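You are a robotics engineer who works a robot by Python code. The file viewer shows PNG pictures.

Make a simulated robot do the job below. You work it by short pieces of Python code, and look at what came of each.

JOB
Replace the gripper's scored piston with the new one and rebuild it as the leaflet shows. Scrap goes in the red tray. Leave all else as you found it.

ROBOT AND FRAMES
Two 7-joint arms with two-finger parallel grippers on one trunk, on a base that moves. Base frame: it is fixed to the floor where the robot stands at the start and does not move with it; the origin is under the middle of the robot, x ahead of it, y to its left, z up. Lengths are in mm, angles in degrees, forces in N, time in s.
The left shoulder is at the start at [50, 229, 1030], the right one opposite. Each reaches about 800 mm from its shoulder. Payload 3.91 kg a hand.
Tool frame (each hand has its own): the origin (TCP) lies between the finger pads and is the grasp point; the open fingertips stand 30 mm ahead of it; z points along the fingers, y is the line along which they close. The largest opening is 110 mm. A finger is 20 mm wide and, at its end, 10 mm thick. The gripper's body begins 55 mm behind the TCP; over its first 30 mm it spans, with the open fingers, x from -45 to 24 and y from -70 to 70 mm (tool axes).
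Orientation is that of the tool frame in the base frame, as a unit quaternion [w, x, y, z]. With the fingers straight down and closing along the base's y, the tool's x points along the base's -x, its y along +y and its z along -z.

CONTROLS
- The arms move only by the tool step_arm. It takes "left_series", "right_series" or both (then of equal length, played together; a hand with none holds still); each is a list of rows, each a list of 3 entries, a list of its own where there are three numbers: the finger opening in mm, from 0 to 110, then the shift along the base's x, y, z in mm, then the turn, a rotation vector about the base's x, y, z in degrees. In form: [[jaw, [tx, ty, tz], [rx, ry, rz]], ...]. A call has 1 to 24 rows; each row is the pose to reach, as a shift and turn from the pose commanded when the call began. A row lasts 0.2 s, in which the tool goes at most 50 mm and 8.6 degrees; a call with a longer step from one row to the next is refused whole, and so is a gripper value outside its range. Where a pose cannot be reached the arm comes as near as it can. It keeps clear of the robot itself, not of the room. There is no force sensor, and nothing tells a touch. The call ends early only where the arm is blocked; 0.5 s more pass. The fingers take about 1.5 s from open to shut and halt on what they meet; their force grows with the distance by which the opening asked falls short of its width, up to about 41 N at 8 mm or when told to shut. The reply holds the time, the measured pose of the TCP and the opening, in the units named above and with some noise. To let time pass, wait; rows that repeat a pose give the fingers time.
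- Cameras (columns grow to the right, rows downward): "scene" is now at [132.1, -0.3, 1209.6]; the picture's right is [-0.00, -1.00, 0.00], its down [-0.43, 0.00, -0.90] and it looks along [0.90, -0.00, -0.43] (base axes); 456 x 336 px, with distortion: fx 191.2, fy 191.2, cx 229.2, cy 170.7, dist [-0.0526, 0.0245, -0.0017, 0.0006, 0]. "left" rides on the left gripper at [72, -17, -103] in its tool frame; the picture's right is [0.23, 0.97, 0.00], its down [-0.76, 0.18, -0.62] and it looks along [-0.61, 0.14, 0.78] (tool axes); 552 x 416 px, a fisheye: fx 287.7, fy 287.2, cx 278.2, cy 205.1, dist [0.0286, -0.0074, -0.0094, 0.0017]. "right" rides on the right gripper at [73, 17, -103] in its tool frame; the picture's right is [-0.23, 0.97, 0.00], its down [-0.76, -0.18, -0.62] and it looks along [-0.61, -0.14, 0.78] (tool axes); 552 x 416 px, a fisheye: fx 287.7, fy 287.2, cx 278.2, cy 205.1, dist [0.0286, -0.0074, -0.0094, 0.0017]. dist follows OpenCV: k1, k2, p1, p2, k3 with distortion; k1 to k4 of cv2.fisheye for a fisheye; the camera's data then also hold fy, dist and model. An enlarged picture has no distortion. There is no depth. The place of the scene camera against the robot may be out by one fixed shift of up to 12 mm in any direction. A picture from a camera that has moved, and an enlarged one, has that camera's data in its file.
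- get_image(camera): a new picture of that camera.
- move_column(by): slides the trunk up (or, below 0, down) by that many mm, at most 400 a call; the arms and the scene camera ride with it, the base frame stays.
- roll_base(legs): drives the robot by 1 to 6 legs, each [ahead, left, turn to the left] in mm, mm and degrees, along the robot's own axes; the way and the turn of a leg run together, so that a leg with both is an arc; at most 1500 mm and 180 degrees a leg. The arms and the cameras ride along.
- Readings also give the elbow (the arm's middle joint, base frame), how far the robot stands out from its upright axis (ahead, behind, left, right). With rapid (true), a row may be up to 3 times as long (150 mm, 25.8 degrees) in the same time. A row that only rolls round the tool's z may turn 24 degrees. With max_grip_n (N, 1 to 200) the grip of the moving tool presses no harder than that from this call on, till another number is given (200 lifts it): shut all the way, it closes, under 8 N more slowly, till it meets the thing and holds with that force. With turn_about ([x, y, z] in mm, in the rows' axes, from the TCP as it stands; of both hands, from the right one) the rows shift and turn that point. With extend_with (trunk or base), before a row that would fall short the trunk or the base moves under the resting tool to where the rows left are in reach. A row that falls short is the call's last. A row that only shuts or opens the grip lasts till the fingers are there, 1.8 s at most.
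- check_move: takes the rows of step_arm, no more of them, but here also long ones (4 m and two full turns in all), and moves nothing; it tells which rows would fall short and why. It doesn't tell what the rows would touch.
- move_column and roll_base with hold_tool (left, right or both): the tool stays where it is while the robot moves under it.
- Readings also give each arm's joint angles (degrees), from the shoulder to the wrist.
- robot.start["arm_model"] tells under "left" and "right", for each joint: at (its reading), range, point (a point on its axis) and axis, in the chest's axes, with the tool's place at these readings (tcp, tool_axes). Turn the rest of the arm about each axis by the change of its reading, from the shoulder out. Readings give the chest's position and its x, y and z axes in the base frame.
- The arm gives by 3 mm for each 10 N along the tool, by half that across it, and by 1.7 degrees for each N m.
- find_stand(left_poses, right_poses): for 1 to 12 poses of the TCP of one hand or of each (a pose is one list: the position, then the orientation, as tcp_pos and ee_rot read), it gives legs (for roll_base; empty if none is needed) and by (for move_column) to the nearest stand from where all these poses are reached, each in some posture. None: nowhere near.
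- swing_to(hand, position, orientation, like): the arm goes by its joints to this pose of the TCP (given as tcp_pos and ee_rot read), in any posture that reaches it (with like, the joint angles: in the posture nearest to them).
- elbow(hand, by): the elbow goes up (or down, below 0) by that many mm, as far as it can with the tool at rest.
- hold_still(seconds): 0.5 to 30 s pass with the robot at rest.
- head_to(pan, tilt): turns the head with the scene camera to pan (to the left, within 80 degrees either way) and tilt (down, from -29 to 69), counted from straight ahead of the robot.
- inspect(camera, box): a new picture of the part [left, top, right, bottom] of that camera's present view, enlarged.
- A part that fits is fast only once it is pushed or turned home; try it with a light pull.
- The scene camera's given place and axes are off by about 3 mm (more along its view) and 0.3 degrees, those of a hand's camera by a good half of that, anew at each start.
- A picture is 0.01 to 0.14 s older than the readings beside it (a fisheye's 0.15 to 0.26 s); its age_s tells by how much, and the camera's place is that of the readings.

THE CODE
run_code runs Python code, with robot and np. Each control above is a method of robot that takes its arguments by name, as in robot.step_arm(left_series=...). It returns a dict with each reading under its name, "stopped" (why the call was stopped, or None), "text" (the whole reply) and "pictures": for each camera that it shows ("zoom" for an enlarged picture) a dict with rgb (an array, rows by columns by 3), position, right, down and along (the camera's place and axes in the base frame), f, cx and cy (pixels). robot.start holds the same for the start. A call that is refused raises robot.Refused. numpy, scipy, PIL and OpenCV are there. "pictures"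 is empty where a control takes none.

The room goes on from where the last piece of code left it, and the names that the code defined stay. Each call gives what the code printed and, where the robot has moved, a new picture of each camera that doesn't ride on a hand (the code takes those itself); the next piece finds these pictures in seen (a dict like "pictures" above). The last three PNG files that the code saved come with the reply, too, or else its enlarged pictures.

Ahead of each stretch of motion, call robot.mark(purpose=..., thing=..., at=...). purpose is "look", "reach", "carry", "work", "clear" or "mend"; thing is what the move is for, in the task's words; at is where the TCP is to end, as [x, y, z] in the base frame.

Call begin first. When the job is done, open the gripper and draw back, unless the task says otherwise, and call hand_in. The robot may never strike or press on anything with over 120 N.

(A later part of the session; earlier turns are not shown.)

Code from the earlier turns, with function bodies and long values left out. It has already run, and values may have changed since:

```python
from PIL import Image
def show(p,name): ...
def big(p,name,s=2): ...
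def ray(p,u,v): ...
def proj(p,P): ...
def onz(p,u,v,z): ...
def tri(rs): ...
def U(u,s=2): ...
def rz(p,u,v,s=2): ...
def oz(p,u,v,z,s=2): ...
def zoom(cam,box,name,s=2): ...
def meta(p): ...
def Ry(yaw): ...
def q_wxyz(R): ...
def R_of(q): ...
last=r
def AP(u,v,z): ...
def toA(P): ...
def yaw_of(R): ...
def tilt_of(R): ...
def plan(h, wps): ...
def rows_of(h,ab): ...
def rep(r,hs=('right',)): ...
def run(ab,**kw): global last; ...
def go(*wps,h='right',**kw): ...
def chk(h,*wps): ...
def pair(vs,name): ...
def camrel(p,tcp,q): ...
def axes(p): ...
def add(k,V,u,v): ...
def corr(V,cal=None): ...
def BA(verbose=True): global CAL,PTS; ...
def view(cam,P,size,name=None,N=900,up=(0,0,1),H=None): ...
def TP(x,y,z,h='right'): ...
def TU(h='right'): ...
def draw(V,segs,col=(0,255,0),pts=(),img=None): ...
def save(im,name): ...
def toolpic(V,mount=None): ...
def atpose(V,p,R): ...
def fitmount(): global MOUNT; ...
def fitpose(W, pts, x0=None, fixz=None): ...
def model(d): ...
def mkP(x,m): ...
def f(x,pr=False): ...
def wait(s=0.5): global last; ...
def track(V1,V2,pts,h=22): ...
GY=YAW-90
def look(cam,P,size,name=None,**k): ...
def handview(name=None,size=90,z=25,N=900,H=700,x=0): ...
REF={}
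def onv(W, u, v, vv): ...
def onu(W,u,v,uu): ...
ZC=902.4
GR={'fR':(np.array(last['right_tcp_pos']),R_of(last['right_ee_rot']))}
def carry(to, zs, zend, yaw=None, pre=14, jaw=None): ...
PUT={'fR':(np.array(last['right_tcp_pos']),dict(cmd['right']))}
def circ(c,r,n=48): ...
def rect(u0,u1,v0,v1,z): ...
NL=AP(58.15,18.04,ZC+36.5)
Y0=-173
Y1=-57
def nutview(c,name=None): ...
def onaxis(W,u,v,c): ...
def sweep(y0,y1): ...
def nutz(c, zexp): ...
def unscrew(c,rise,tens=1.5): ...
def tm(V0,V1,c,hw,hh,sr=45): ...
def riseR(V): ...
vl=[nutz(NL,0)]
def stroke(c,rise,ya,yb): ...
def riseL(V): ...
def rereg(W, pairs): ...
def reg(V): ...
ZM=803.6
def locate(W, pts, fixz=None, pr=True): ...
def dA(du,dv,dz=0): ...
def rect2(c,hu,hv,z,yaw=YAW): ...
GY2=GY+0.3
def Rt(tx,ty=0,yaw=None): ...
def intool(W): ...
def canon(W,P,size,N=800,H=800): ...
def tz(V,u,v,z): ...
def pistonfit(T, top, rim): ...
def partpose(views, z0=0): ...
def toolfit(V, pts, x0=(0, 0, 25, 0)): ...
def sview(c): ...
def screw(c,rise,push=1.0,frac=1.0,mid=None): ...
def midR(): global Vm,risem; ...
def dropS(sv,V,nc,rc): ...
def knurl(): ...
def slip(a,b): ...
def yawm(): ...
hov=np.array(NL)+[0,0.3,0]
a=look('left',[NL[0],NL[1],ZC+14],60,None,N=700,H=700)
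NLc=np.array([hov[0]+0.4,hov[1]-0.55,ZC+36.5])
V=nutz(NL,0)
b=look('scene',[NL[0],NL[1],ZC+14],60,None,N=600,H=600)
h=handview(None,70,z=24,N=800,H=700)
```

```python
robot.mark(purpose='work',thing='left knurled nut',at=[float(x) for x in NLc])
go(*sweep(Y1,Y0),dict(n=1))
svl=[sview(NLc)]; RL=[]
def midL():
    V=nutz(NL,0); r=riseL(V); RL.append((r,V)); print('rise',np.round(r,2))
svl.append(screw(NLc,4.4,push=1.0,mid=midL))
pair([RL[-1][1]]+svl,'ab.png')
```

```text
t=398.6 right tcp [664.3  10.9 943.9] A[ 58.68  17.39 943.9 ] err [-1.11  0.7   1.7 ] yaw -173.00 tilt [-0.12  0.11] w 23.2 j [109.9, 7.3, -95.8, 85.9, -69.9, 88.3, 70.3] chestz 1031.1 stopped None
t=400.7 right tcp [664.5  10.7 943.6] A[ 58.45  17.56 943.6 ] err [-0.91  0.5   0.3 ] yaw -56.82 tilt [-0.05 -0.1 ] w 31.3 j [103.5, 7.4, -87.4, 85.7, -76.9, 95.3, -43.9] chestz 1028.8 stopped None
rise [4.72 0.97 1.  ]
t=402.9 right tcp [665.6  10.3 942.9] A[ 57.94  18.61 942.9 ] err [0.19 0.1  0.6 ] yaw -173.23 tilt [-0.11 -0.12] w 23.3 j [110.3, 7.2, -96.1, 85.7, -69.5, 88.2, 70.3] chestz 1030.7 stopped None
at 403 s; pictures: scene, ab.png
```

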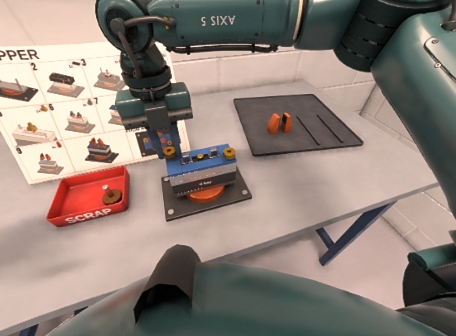

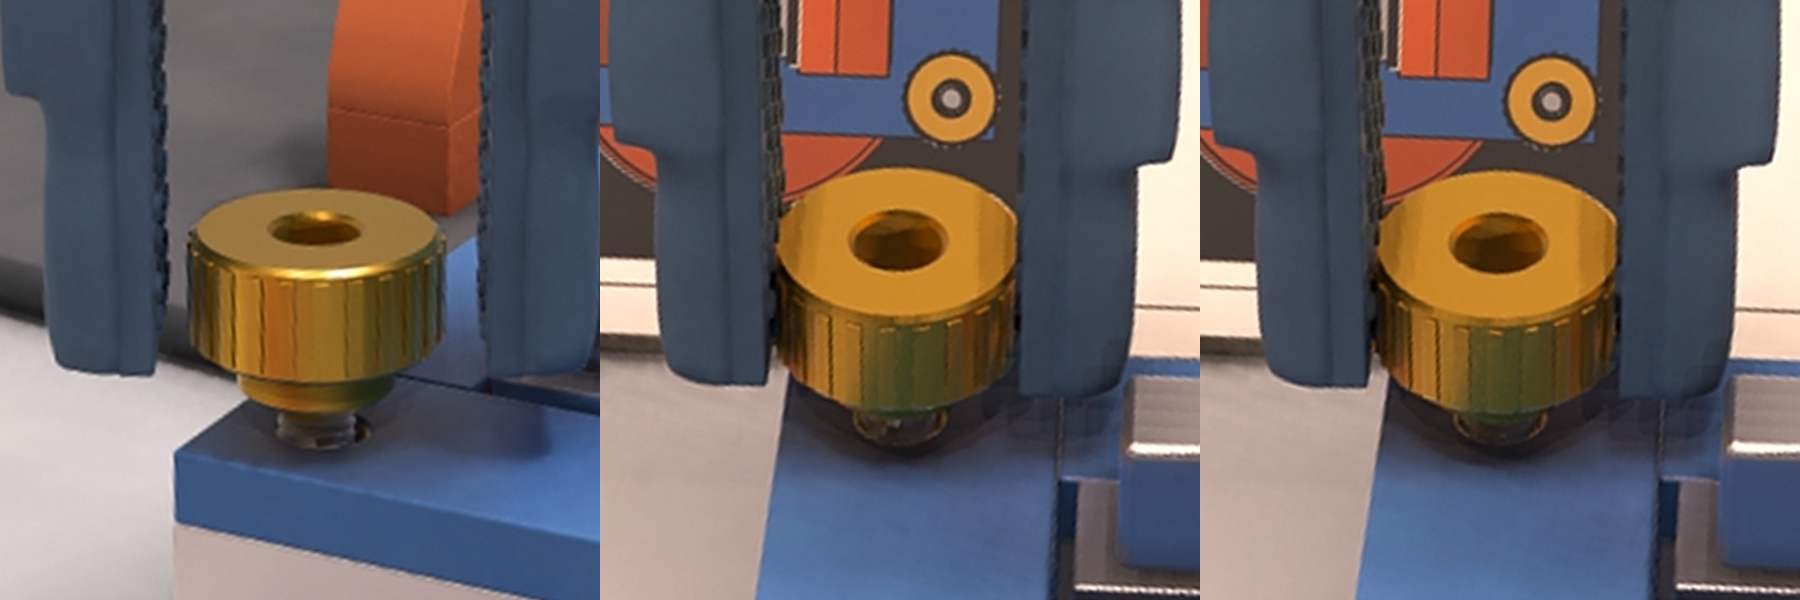

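```python
print([np.round(dropS(svl,v,(298,240),(545,440)),2) for v in svl])
for k in range(2,7):
    r=5.13-0.403*k
    svl.append(screw(NLc,r-0.3,push=0.5))
    d=dropS(svl,svl[-1],(298,240),(545,440)); print(k+1,'exp drop',round(0.403*k,2),np.round(d,2),last['right_width'])
    assert 22<last['right_width']<26 and abs(d[0]-0.403*k)<0.5
pair([svl[0],svl[-1]],'ab.png')
```

```text
[array([0., 1., 1.]), array([0.51, 1.  , 1.  ])]
t=407.2 right tcp [665.6  10.4 942.5] A[ 58.04  18.62 942.5 ] err [0.19 0.2  0.08] yaw -173.00 tilt [-0.22 -0.13] w 23.4 j [109.8, 7.1, -95.4, 85.6, -70.1, 88.9, 70.3] chestz 1029.3 stopped None
3 exp drop 0.81 [0.96 0.99 0.99] 23.4
t=411.5 right tcp [664.2   9.9 941.9] A[ 57.69  17.18 941.9 ] err [-1.21 -0.3  -0.12] yaw -173.12 tilt [-0.11 -0.12] w 23.6 j [109.8, 7.2, -95.6, 85.8, -70.1, 88.7, 70.5] chestz 1029.4 stopped None
4 exp drop 1.21 [1.41 1.   0.99] 23.6
t=415.7 right tcp [664.3   9.9 942. ] A[ 57.68  17.28 942.  ] err [-1.11 -0.3   0.38] yaw -173.23 tilt [-0.11 -0.12] w 23.8 j [109.8, 7.1, -95.7, 85.7, -70.2, 88.7, 70.5] chestz 1030.7 stopped None
5 exp drop 1.61 [1.84 0.99 0.99] 23.8
t=419.9 right tcp [664.3   9.9 941.6] A[ 57.68  17.28 941.6 ] err [-1.11 -0.3   0.38] yaw -173.00 tilt [0. 0.] w 23.8 j [109.7, 7.1, -95.5, 85.7, -70.2, 88.8, 70.3] chestz 1029.2 stopped None
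6 exp drop 2.02 [2.31 0.99 0.99] 23.8
t=424.1 right tcp [664.1   9.9 941.5] A[ 57.7   17.08 941.5 ] err [-1.31 -0.3   0.69] yaw -173.23 tilt [ 0.01 -0.23] w 23.8 j [109.3, 7.1, -95.3, 85.8, -70.6, 88.9, 70.7] chestz 1031.6 stopped None
7 exp drop 2.42 [2.7  0.99 0.99] 23.8
at 424 s; pictures: scene, ab.png
```

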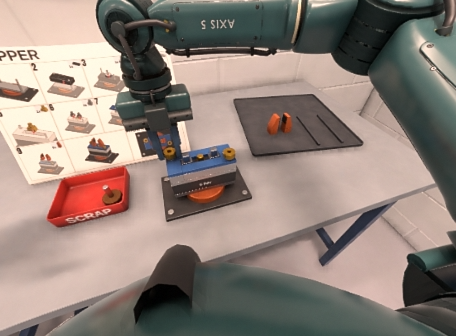

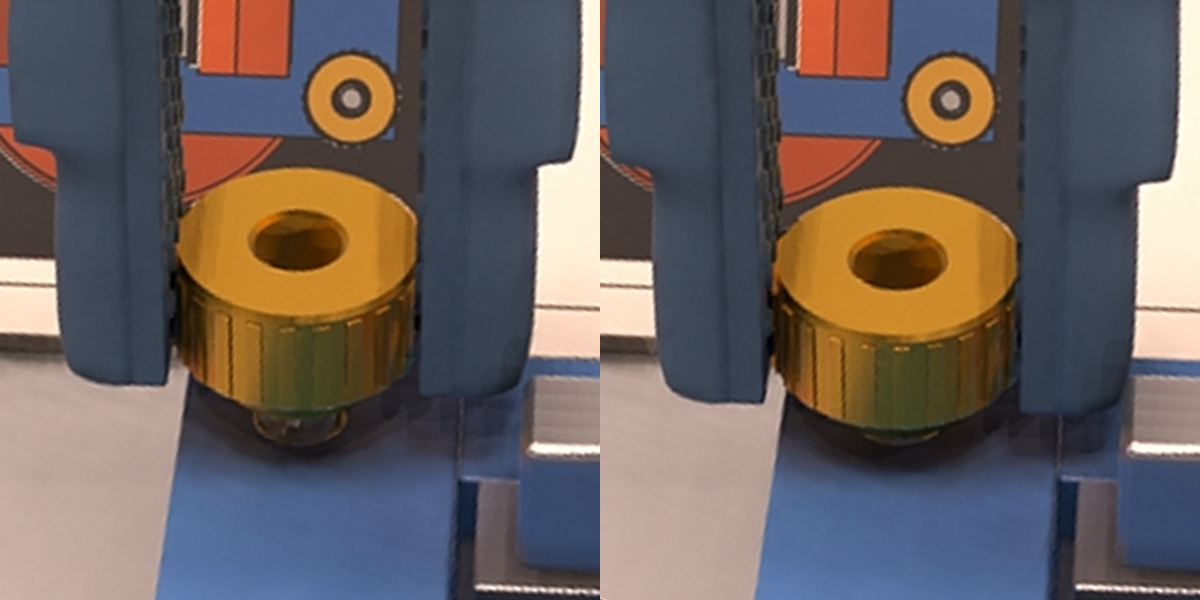

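```python
for k in range(7,12):
    r=5.13-0.403*k
    svl.append(screw(NLc,max(r-0.3,0.2),push=0.4,mid=midL if k==11 else None))
    d=dropS(svl,svl[-1],(298,240),(545,440)); dd=d[0]*7.3/8.15
    print(k+1,'exp drop',round(0.403*k,2),round(dd,2),np.round(d[1:],2),last['right_width'])
    assert 22<last['right_width']<26 and abs(dd-0.403*k)<0.35
pair([RL[-1][1],svl[-1]],'ab.png')
```

```text
t=428.3 right tcp [663.9  10.1 940.5] A[ 57.92  16.9  940.5 ] err [-1.51 -0.1  -0.01] yaw -173.00 tilt [-0.11 -0.12] w 23.8 j [109.0, 7.2, -94.8, 85.7, -70.8, 89.3, 70.6] chestz 1029.4 stopped None
8 exp drop 2.82 2.87 [1.   0.99] 23.8
t=432.5 right tcp [664.   10.2 940.6] A[ 58.01  17.01 940.6 ] err [-1.41  0.    0.49] yaw -173.23 tilt [ 0.13 -0.22] w 23.4 j [109.4, 7.1, -95.3, 85.8, -70.6, 88.9, 70.9] chestz 1030.0 stopped None
9 exp drop 3.22 3.23 [1.   0.99] 23.4
t=436.9 right tcp [663.8  10.2 940.1] A[ 58.03  16.81 940.1 ] err [-1.61  0.    0.4 ] yaw -173.12 tilt [-0.1  -0.24] w 23.4 j [108.7, 7.2, -94.4, 85.8, -71.3, 89.6, 70.9] chestz 1030.4 stopped None
10 exp drop 3.63 3.66 [1.   0.99] 23.4
t=441.1 right tcp [664.6   9.8 940.1] A[ 57.55  17.57 940.1 ] err [-0.81 -0.4   0.8 ] yaw -173.00 tilt [ 0.01 -0.11] w 23.5 j [108.6, 7.3, -94.5, 86.0, -71.5, 89.4, 70.8] chestz 1029.7 stopped None
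11 exp drop 4.03 4.02 [0.99 0.99] 23.5
t=443.2 right tcp [664.9  10.4 938.8] A[ 58.11  17.93 938.8 ] err [-0.51  0.2  -0.5 ] yaw -56.97 tilt [0. 0.] w 31.3 j [102.0, 7.6, -86.7, 86.3, -78.5, 95.4, -43.5] chestz 1032.0 stopped None
rise [0.59 0.98 1.  ]
t=445.4 right tcp [666.   10.2 938.7] A[ 57.8  19.  938.7] err [ 0.59  0.   -0.2 ] yaw -173.12 tilt [ 0.01 -0.11] w 23.8 j [109.0, 7.2, -94.9, 86.0, -71.0, 89.1, 70.8] chestz 1029.1 stopped None
12 exp drop 4.43 4.47 [1.   0.98] 23.8
at 445 s; pictures: scene, ab.png
```

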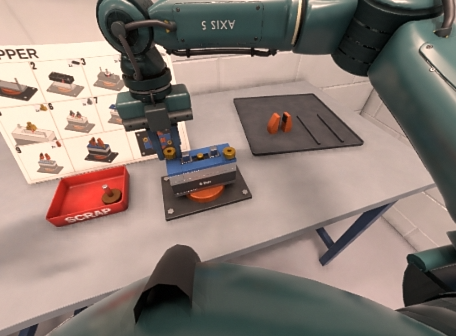

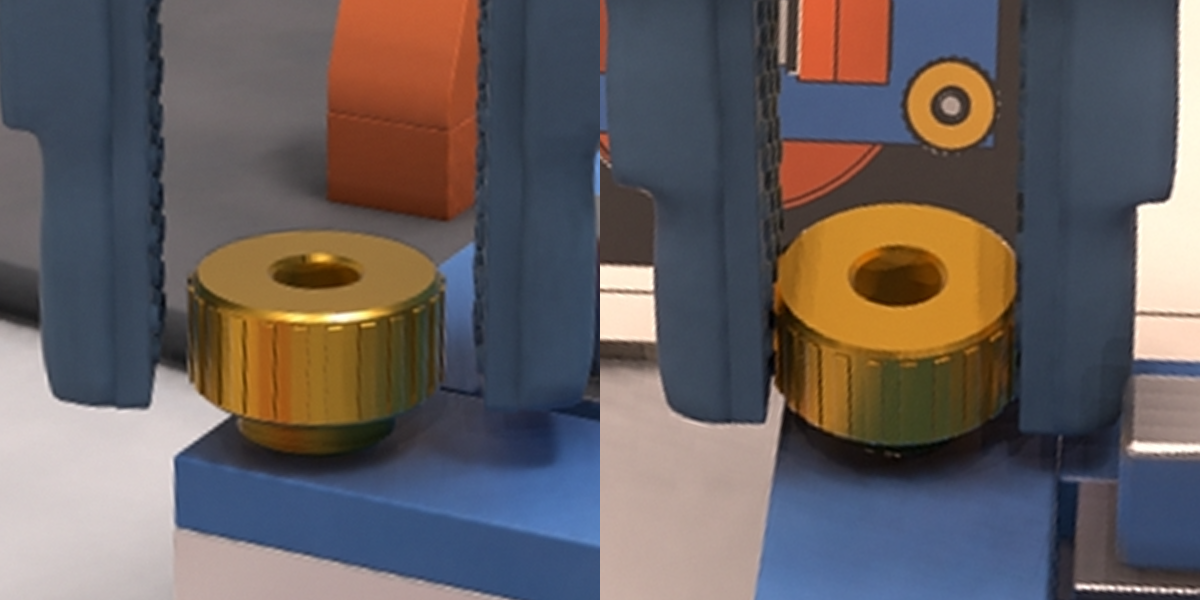

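```python
go(dict(jaw=31),*sweep(Y0,Y1),dict(p=NLc+[0,0,0.1],n=1),dict(jaw=0),dict(n=2))
k0,i0=knurl()
go(dict(yaw=Y1-16,n=1),dict(yaw=Y1-38,n=1),dict(yaw=Y1-58,n=1),dict(n=2))
kp,im=knurl(); print('tot',slip(k0,kp)); y=Y1-58; hist=[i0,im]; full=0
for i in range(4):
    y-=11
    go(dict(yaw=y,n=1),dict(n=2))
    kn,im=knurl(); s=slip(kp,kn); lag=yawm()-y
    sl=(-s[0])%15; sl=sl-15 if sl>13 else sl
    print(round(Y1-y,1),'lag',round(lag,2),'slip',s,'->',sl,last['right_width'])
    hist.append(im); kp=kn
    if sl>6 or abs(lag)>1.5 or s[1]<0.55: break
pair(hist[-3:],'k.png')
```

```text
t=448.3 right tcp [665.1   9.2 938.7] A[ 56.9  18.  938.7] err [-0.31 -1.   -0.3 ] yaw -56.87 tilt [0.16 0.05] w 23.8 j [101.7, 7.6, -86.0, 86.2, -78.9, 96.1, -43.5] chestz 1029.2 stopped None
t=449.4 right tcp [665.4  10.3 939.8] A[ 57.96  18.42 939.8 ] err [-0.01  0.1   0.8 ] yaw -114.91 tilt [ 0.16 -0.03] w 23.8 j [105.2, 7.6, -90.3, 86.2, -75.2, 92.8, 13.7] chestz 1029.2 stopped None
tot (np.float64(0.0), np.float64(0.76))
t=450.1 right tcp [665.3  10.4 939.7] A[ 58.07  18.33 939.7 ] err [-0.11  0.2   0.7 ] yaw -125.49 tilt [0.1  0.05] w 23.8 j [105.7, 7.6, -90.9, 86.2, -74.6, 92.3, 24.2] chestz 1029.2 stopped None
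69 lag 0.51 slip (np.float64(0.0), np.float64(0.98)) -> 0.0 23.8
t=450.9 right tcp [665.2  10.5 939.7] A[ 58.18  18.24 939.7 ] err [-0.21  0.3   0.7 ] yaw -136.67 tilt [-0.11 -0.04] w 23.9 j [106.3, 7.5, -91.7, 86.1, -73.9, 91.7, 35.3] chestz 1029.2 stopped None
80 lag 0.33 slip (np.float64(4.25), np.float64(0.95)) -> 10.75 23.9
at 451 s; pictures: scene, k.png
```

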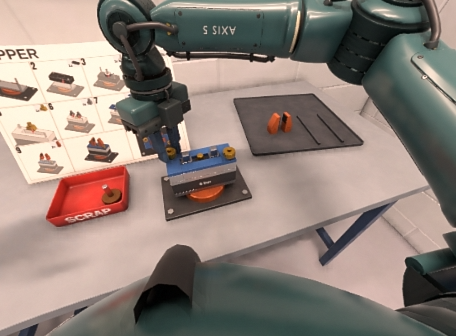

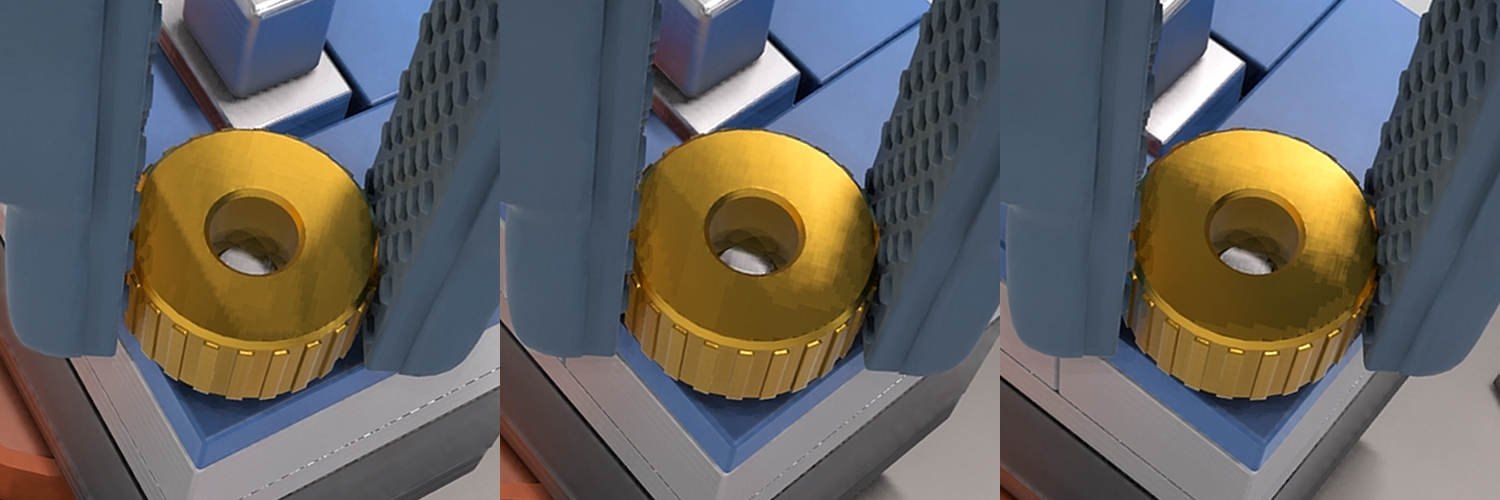

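```python
for k in ('fR','fL'):
    print(k,PUT[k][0],PUT[k][1]['p'],yaw_of(PUT[k][1]['R']), GR.get(k))
pair([canon(REF['fR'],[0,0,15],130,800,800),canon(REF['fL'],[0,0,15],130,800,800)],'c.png')
a=look('scene',[845,-322,ZM+30],130,None,N=700,H=700); b=look('left',[845,-322,ZM+30],130,None,N=700,H=700); pair([a,b],'m.png')
r=robot.inspect(camera='scene',box=[0,90,190,185]); Image.fromarray(r['pictures']['zoom']['rgb']).save('l.png')
```

```text
fR [ 844.7 -345.7  844.4] [ 845. -345.  842.] -83.85 (array([655.9, -77.8, 945.1]), Rotation.from_matrix(array([[-0.1 ,  0.99, -0.  ],
                            [ 0.99,  0.1 , -0.  ],
                            [-0.  , -0.  , -1.  ]])))
fL [ 844.9 -298.   845.5] [ 845.  -298.   843.8] -83.85 (array([650.3, -21. , 945.8]), Rotation.from_matrix(array([[-0.1 ,  0.99,  0.  ],
                            [ 0.99,  0.1 , -0.  ],
                            [-0.  , -0.  , -1.  ]])))
at 451 s; pictures: c.png, m.png, l.png
```

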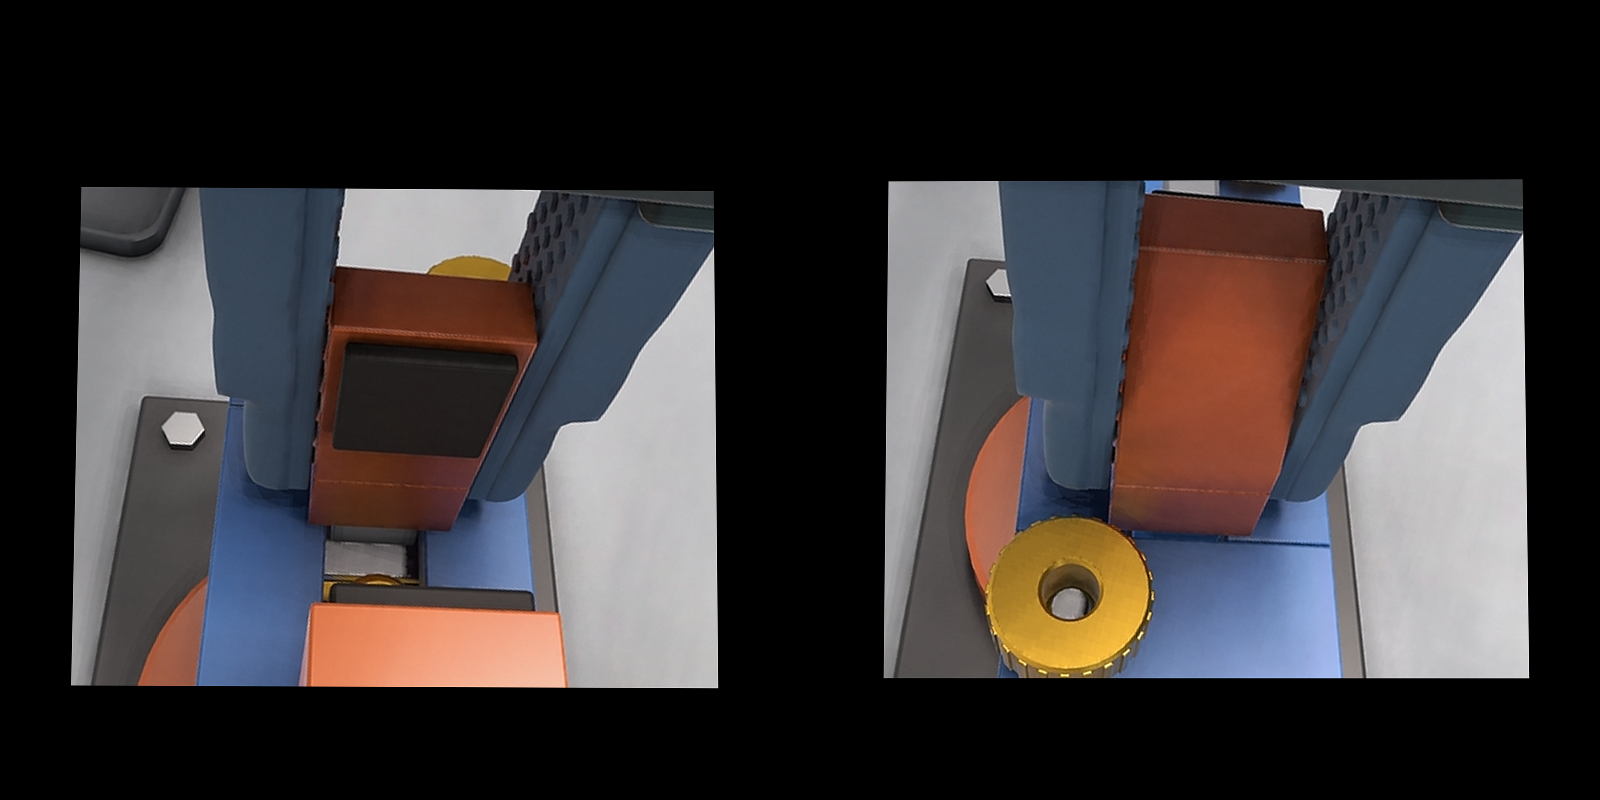

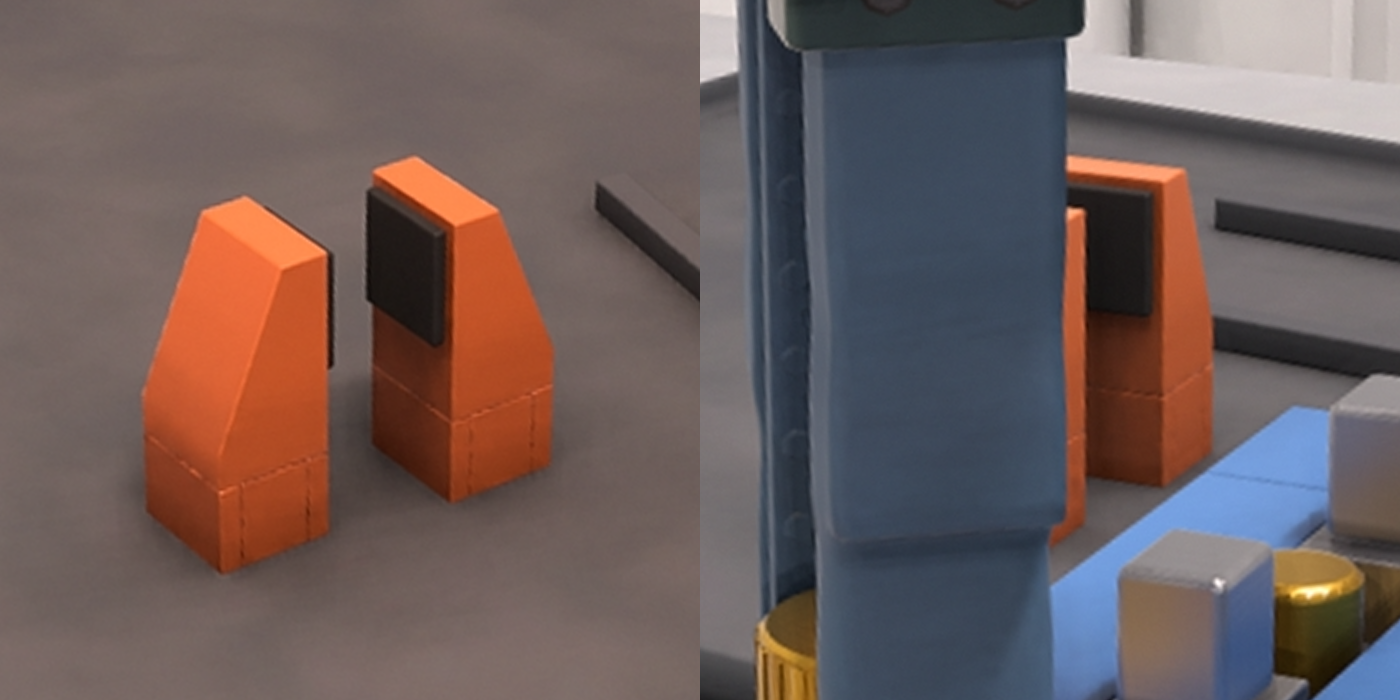

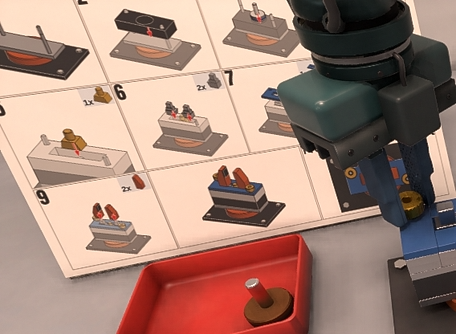

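```python
robot.mark(purpose='clear',thing='left knurled nut',at=[float(NLc[0]),float(NLc[1]),ZC+66])
go(dict(jaw=33),dict(p=[NLc[0],NLc[1],ZC+66],n=1))
gf=np.array([845,-345,844.6])
robot.mark(purpose='reach',thing='right orange finger',at=[float(x) for x in gf])
go(dict(p=[740,-150,ZC+68],yaw=-106,jaw=42,step=45),dict(p=[830,-318,940],yaw=-87,step=45),dict(p=[gf[0],gf[1],905],yaw=GY),dict(p=gf+[0,0,22],n=1),dict(p=gf,n=1),dict(n=2))
h=handview(None,110,z=15,N=900,H=800)
pair([canon(REF['fR'],[0,0,15],90,800,700),canon(h,[0,0,15],90,800,700)],'c.png')
```

```text
t=452.0 right tcp [665.1   9.5 967.8] A[ 57.2   18.03 967.8 ] err [-0.31 -0.7  -0.6 ] yaw -136.72 tilt [ 0.04 -0.11] w 32.6 j [108.8, 7.1, -89.6, 83.9, -71.7, 94.7, 34.4] chestz 1029.2 stopped None
t=455.3 right tcp [ 843.4 -345.8  844.5] A[-315.16  157.24  844.5 ] err [-1.6 -0.8 -0.1] yaw -83.84 tilt [0. 0.] w 41.6 j [91.9, 35.1, -92.9, 53.6, -87.8, 89.6, -77.6] chestz 1029.1 stopped None
at 455 s; pictures: scene, c.png
```

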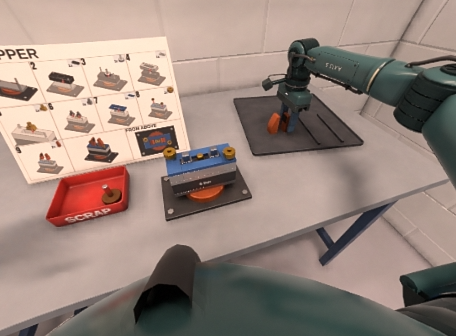

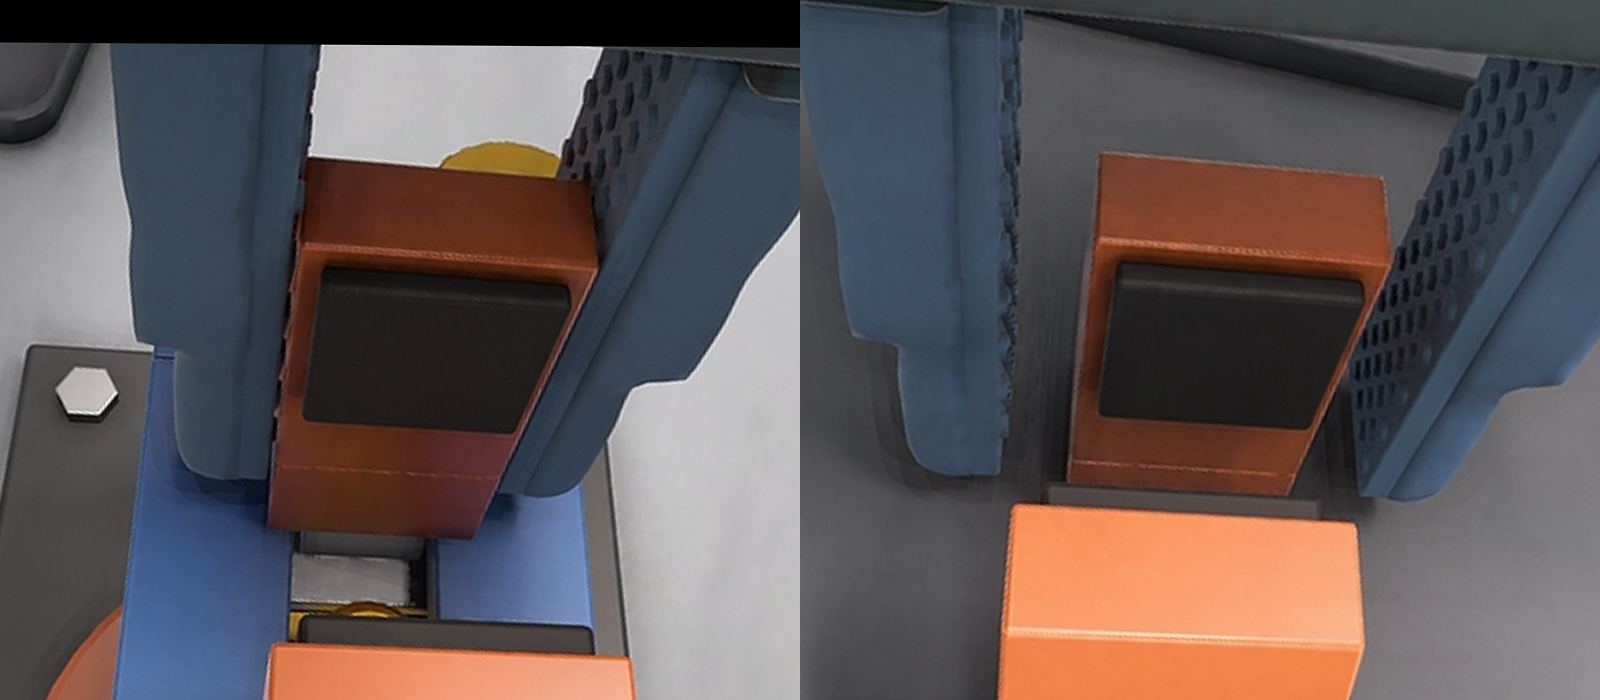

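```python
Ps=look('scene',AP(0,0,ZC+8),170,None,N=1400,H=600); Pl=look('left',AP(0,0,ZC+8),170,None,N=1400,H=600)
Image.fromarray(np.vstack([Ps['rgb'],Pl['rgb']])).save('p.png')
hv=AP(-29,0,ZC+63)
robot.mark(purpose='carry',thing='right orange finger',at=[float(x) for x in AP(-29,0,ZC+43)])
go(dict(jaw=0),dict(n=2),dict(d=[0,0,14],n=1),dict(n=1),max_grip_n=40)
assert 23<last['right_width']<29
h=handview(None,110,z=15,N=900,H=800)
pair([canon(REF['fR'],[0,0,15],90,800,700),canon(h,[0,0,15],90,800,700)],'c.png')
```

```text
t=457.0 right tcp [ 845.4 -345.4  859.7] A[-314.98  159.27  859.7 ] err [ 0.4 -0.4  1.1] yaw -83.84 tilt [-0.08 -0.09] w 26.1 j [93.3, 35.1, -92.5, 53.5, -87.5, 91.2, -77.7] chestz 1029.0 stopped None
at 457 s; pictures: scene, p.png, c.png
```

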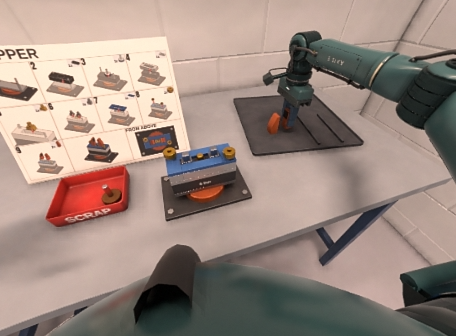

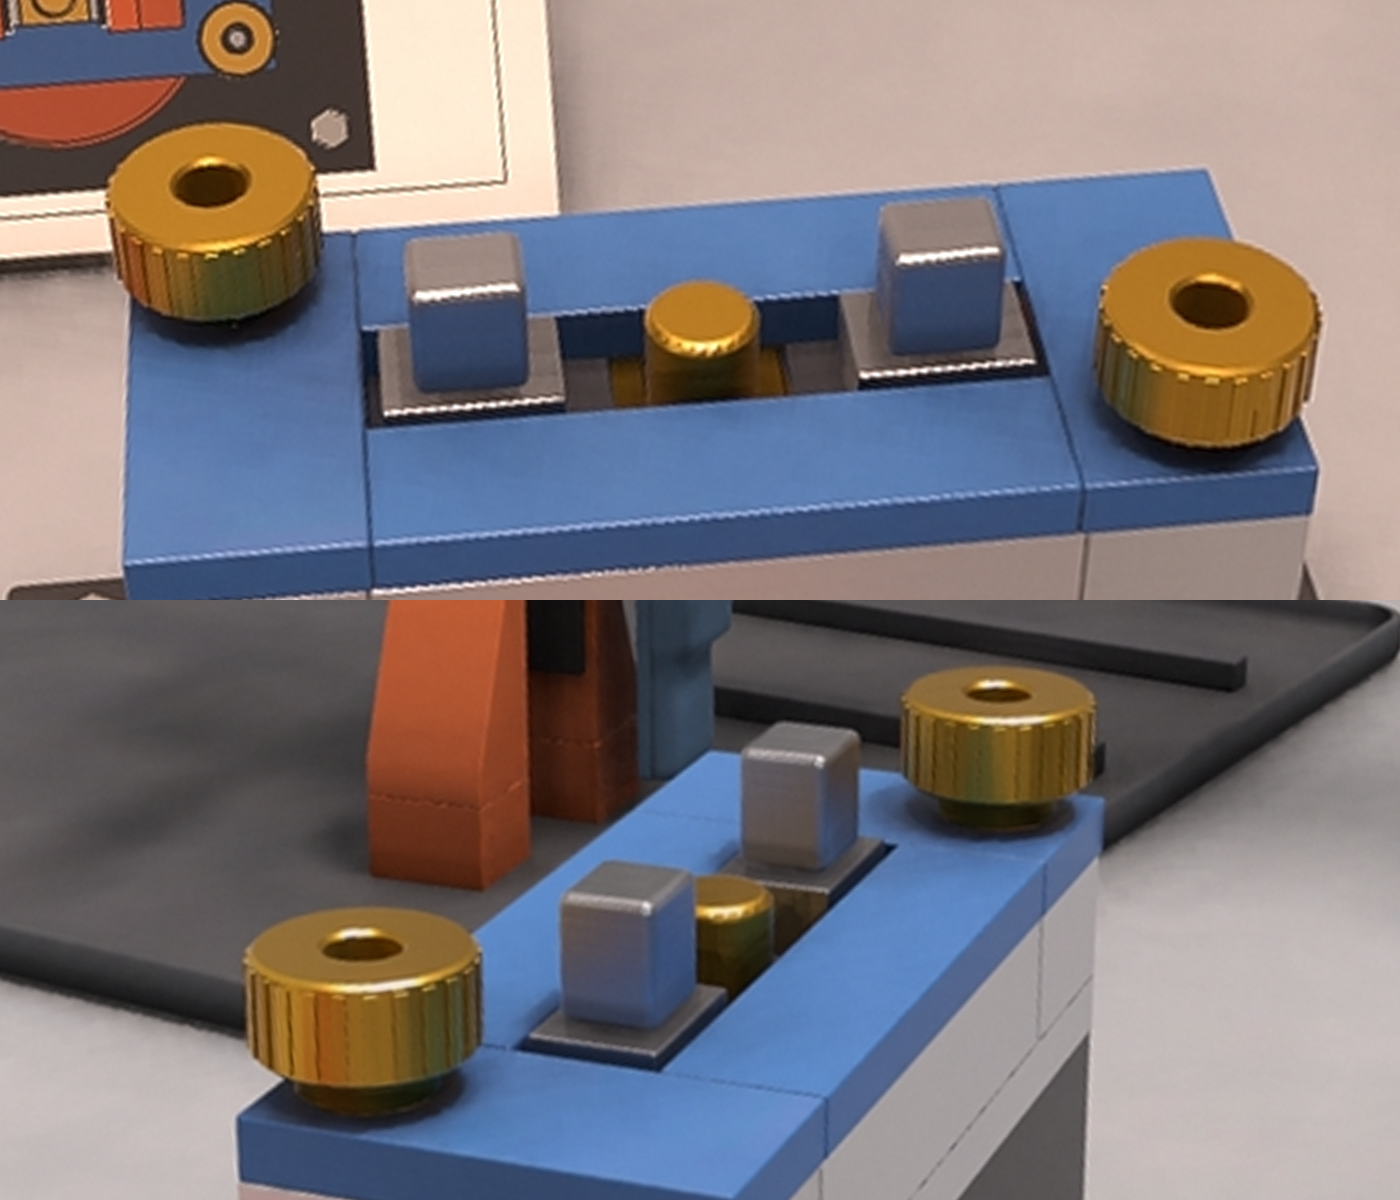

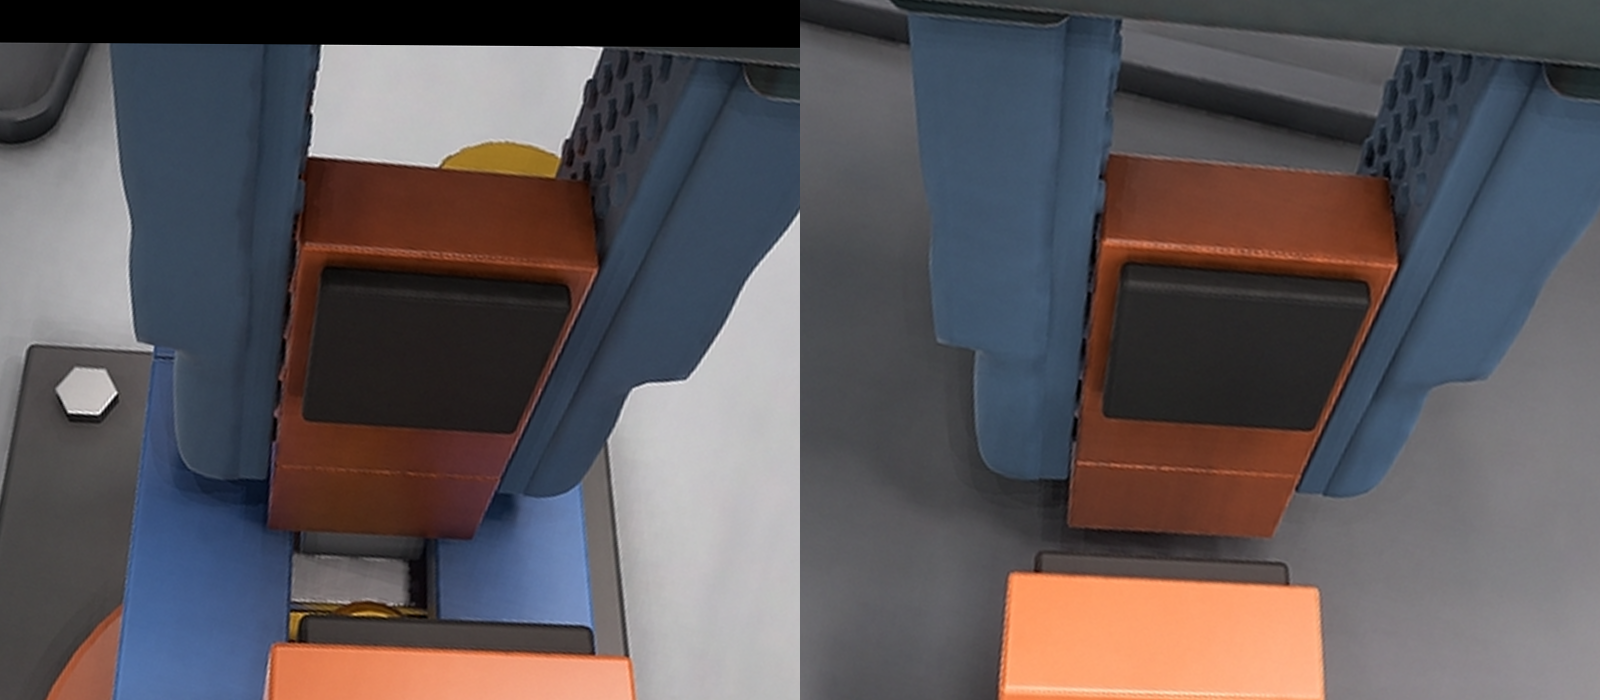

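```python
go(dict(p=[843,-346,918],step=34),dict(p=[795,-280,ZC+68],step=36),dict(p=[hv[0]+22,hv[1]-30,ZC+80],yaw=GY2,step=42),dict(p=hv+[0,0,10],step=30),dict(p=hv,n=1),dict(n=2))
assert 23<last['right_width']<29
a=look('left',AP(-29,0,ZC+18),60,None,N=700,H=700); b=look('scene',AP(-29,0,ZC+18),60,None,N=700,H=700)
pair([a,b],'ab.png')
h=handview(None,110,z=15,N=900,H=800); h2=handview(None,70,z=45,N=800,H=700)
pair([canon(h,[0,0,15],90,800,700),h2],'c.png')
```

```text
t=460.1 right tcp [656.3 -78.3 966.4] A[-29.15  -0.12 966.4 ] err [-0.11 -0.17  1.  ] yaw -83.35 tilt [ 0.33 -0.14] w 26.1 j [106.6, 23.3, -87.2, 98.6, -73.6, 96.9, -19.8] chestz 1029.7 stopped None
at 460 s; pictures: scene, ab.png, c.png
```

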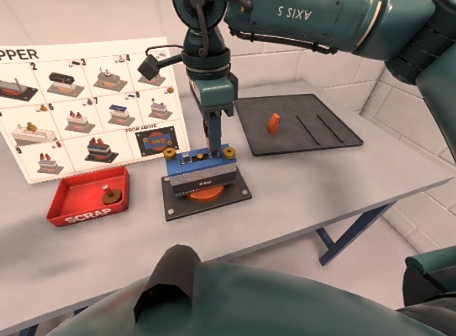

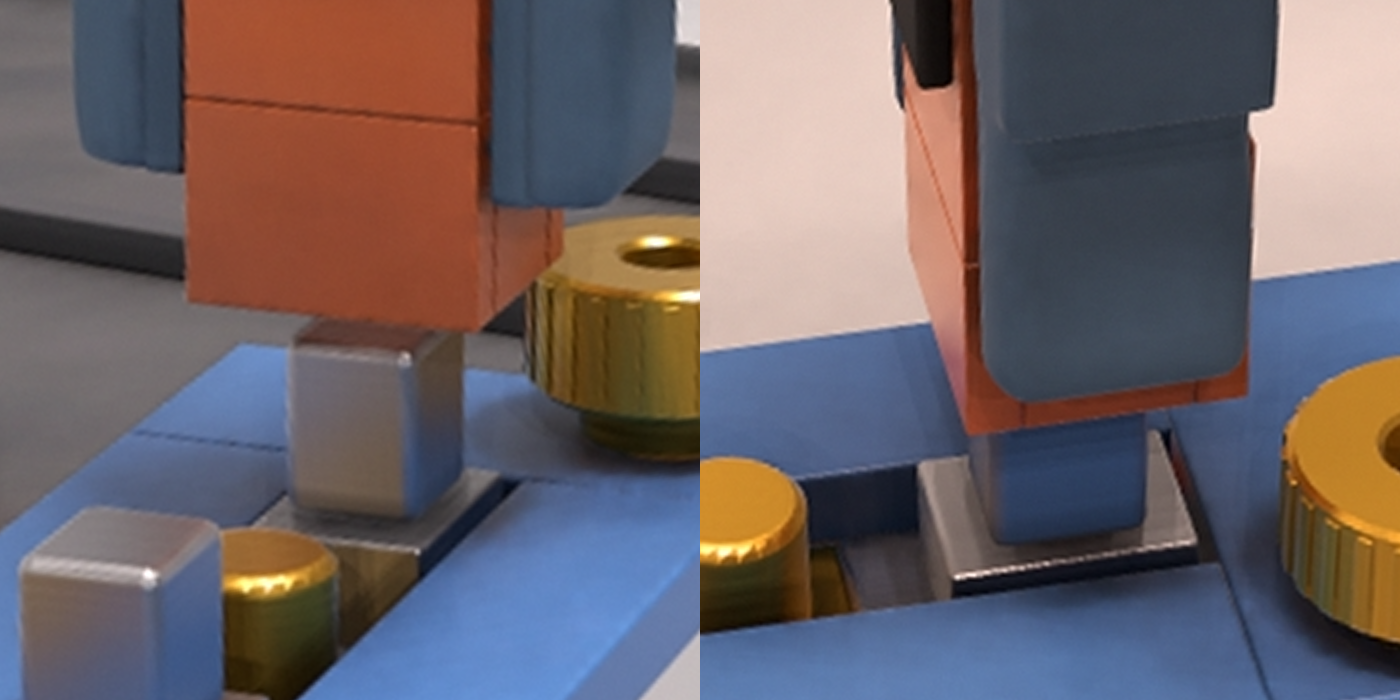

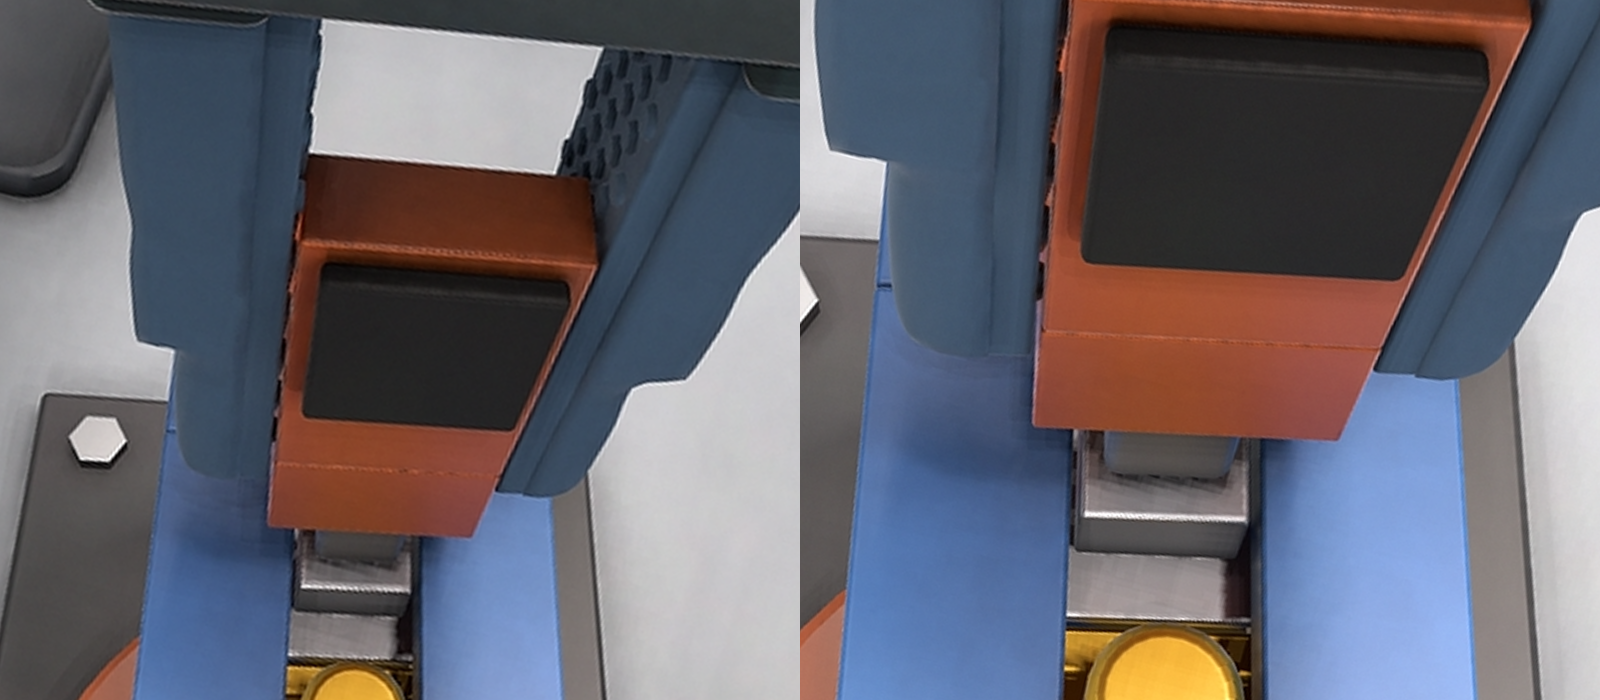

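```python
a=look('left',AP(-29,0,ZC+14),50,None,N=900,H=900); b=look('scene',AP(-29,0,ZC+14),50,None,N=900,H=900)
pair([a,b],'ab.png')
```

```text
at 460 s; pictures: ab.png
```

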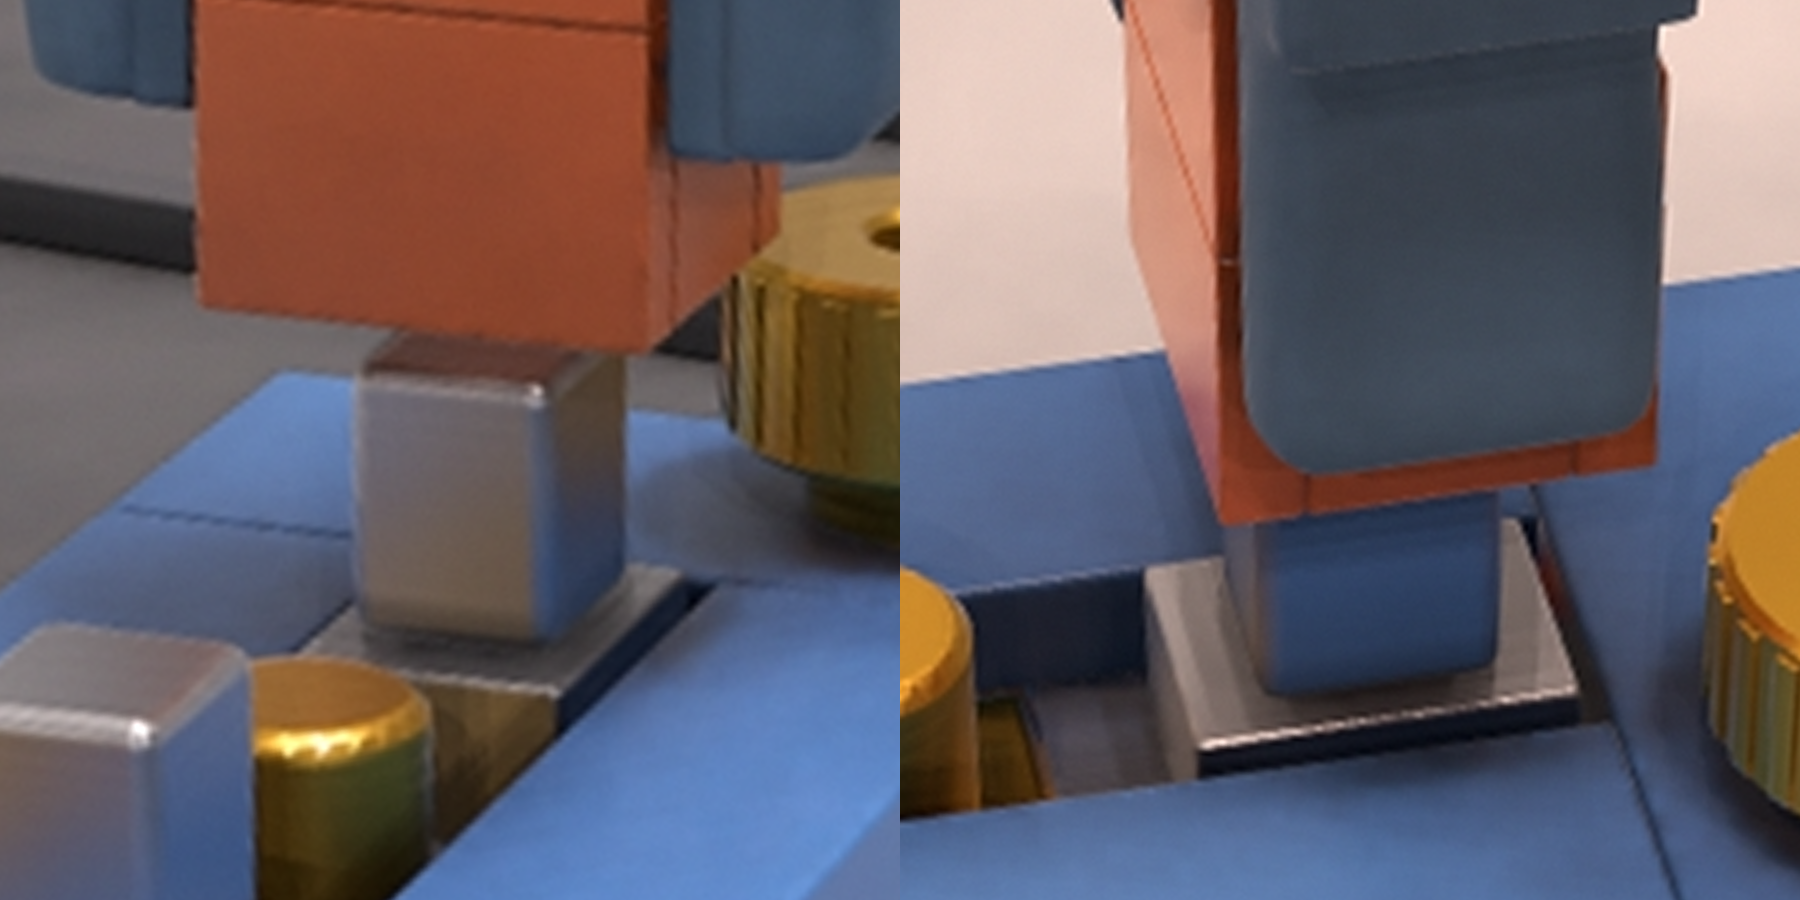

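```python
def t2(pa,pb):
    X,e=tri([ray(a,*pa),ray(b,pb[0]-900,pb[1])]); return toA(X),e
F=[t2((201,307),(1131,238)),t2((649,353),(1223,525)),t2((779,232),(1657,464))]
S=[t2((558,696),(1198,753)),t2((688,576),(1580,695))]
for x in F+S: print(np.round(x[0],2),x[1])
fc=(F[0][0]+F[2][0])/2; print('finger centre',fc)
zs_=(S[0][0][2]+S[1][0][2])/2
far=[toA(onz(b,1144-900,568,zs_)),toA(onz(b,1515-900,518,zs_))]; print(far)
print('slider centre',(S[0][0]+S[1][0]+far[0]+far[1])/4)
# post silhouettes
def sil(V,x0,x1,y):
    o,d=ray(V,(x0+x1)/2,y); d=d.copy(); d[2]=0; d/=np.linalg.norm(d); o=o.copy(); o[2]=0; return o,d
X,e=np.linalg.lstsq(np.array([[-(d[1]),d[0]] for o,d in (sil(a,353,626,450),sil(b,1223-900,1499-900,540))]),np.array([-d[1]*o[0]+d[0]*o[1] for o,d in (sil(a,353,626,450),sil(b,1223-900,1499-900,540))]),rcond=None)[:2]
print('post',toA(np.r_[X,ZC]))
```

```text
[-18.67  10.22 926.03] [0.69, 0.69]
[-18.84 -15.5  926.22] [0.63, 0.63]
[-42.52 -15.14 926.17] [0.7, 0.7]
[-18.14 -10.76 906.24] [0.76, 0.76]
[-39.77 -10.79 906.29] [0.54, 0.54]
finger centre [-30.6   -2.46 926.1 ]
[array([-17.98,   4.13, 906.27]), array([-39.52,   4.11, 906.27])]
slider centre [-28.85  -3.33 906.27]
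post [-29.17  -2.3  902.4 ]
at 460 s; pictures: none, as the robot has not moved
```

```python
cf=AP(-27.55,0.1,ZC+43.1)
go(dict(p=cf+[0,0,17.3],n=1),dict(n=2))
a=look('left',AP(-29,0,ZC+14),50,None,N=900,H=900); b=look('scene',AP(-29,0,ZC+14),50,None,N=900,H=900)
pair([a,b],'ab.png')
```

```text
t=460.8 right tcp [657.  -77.4 963.8] A[-28.33   0.67 963.8 ] err [ 0.65 -0.72  1.  ] yaw -83.35 tilt [ 0.33 -0.14] w 26.1 j [106.4, 23.0, -87.3, 98.6, -73.8, 96.8, -19.7] chestz 1029.6 stopped None
at 461 s; pictures: scene, ab.png
```

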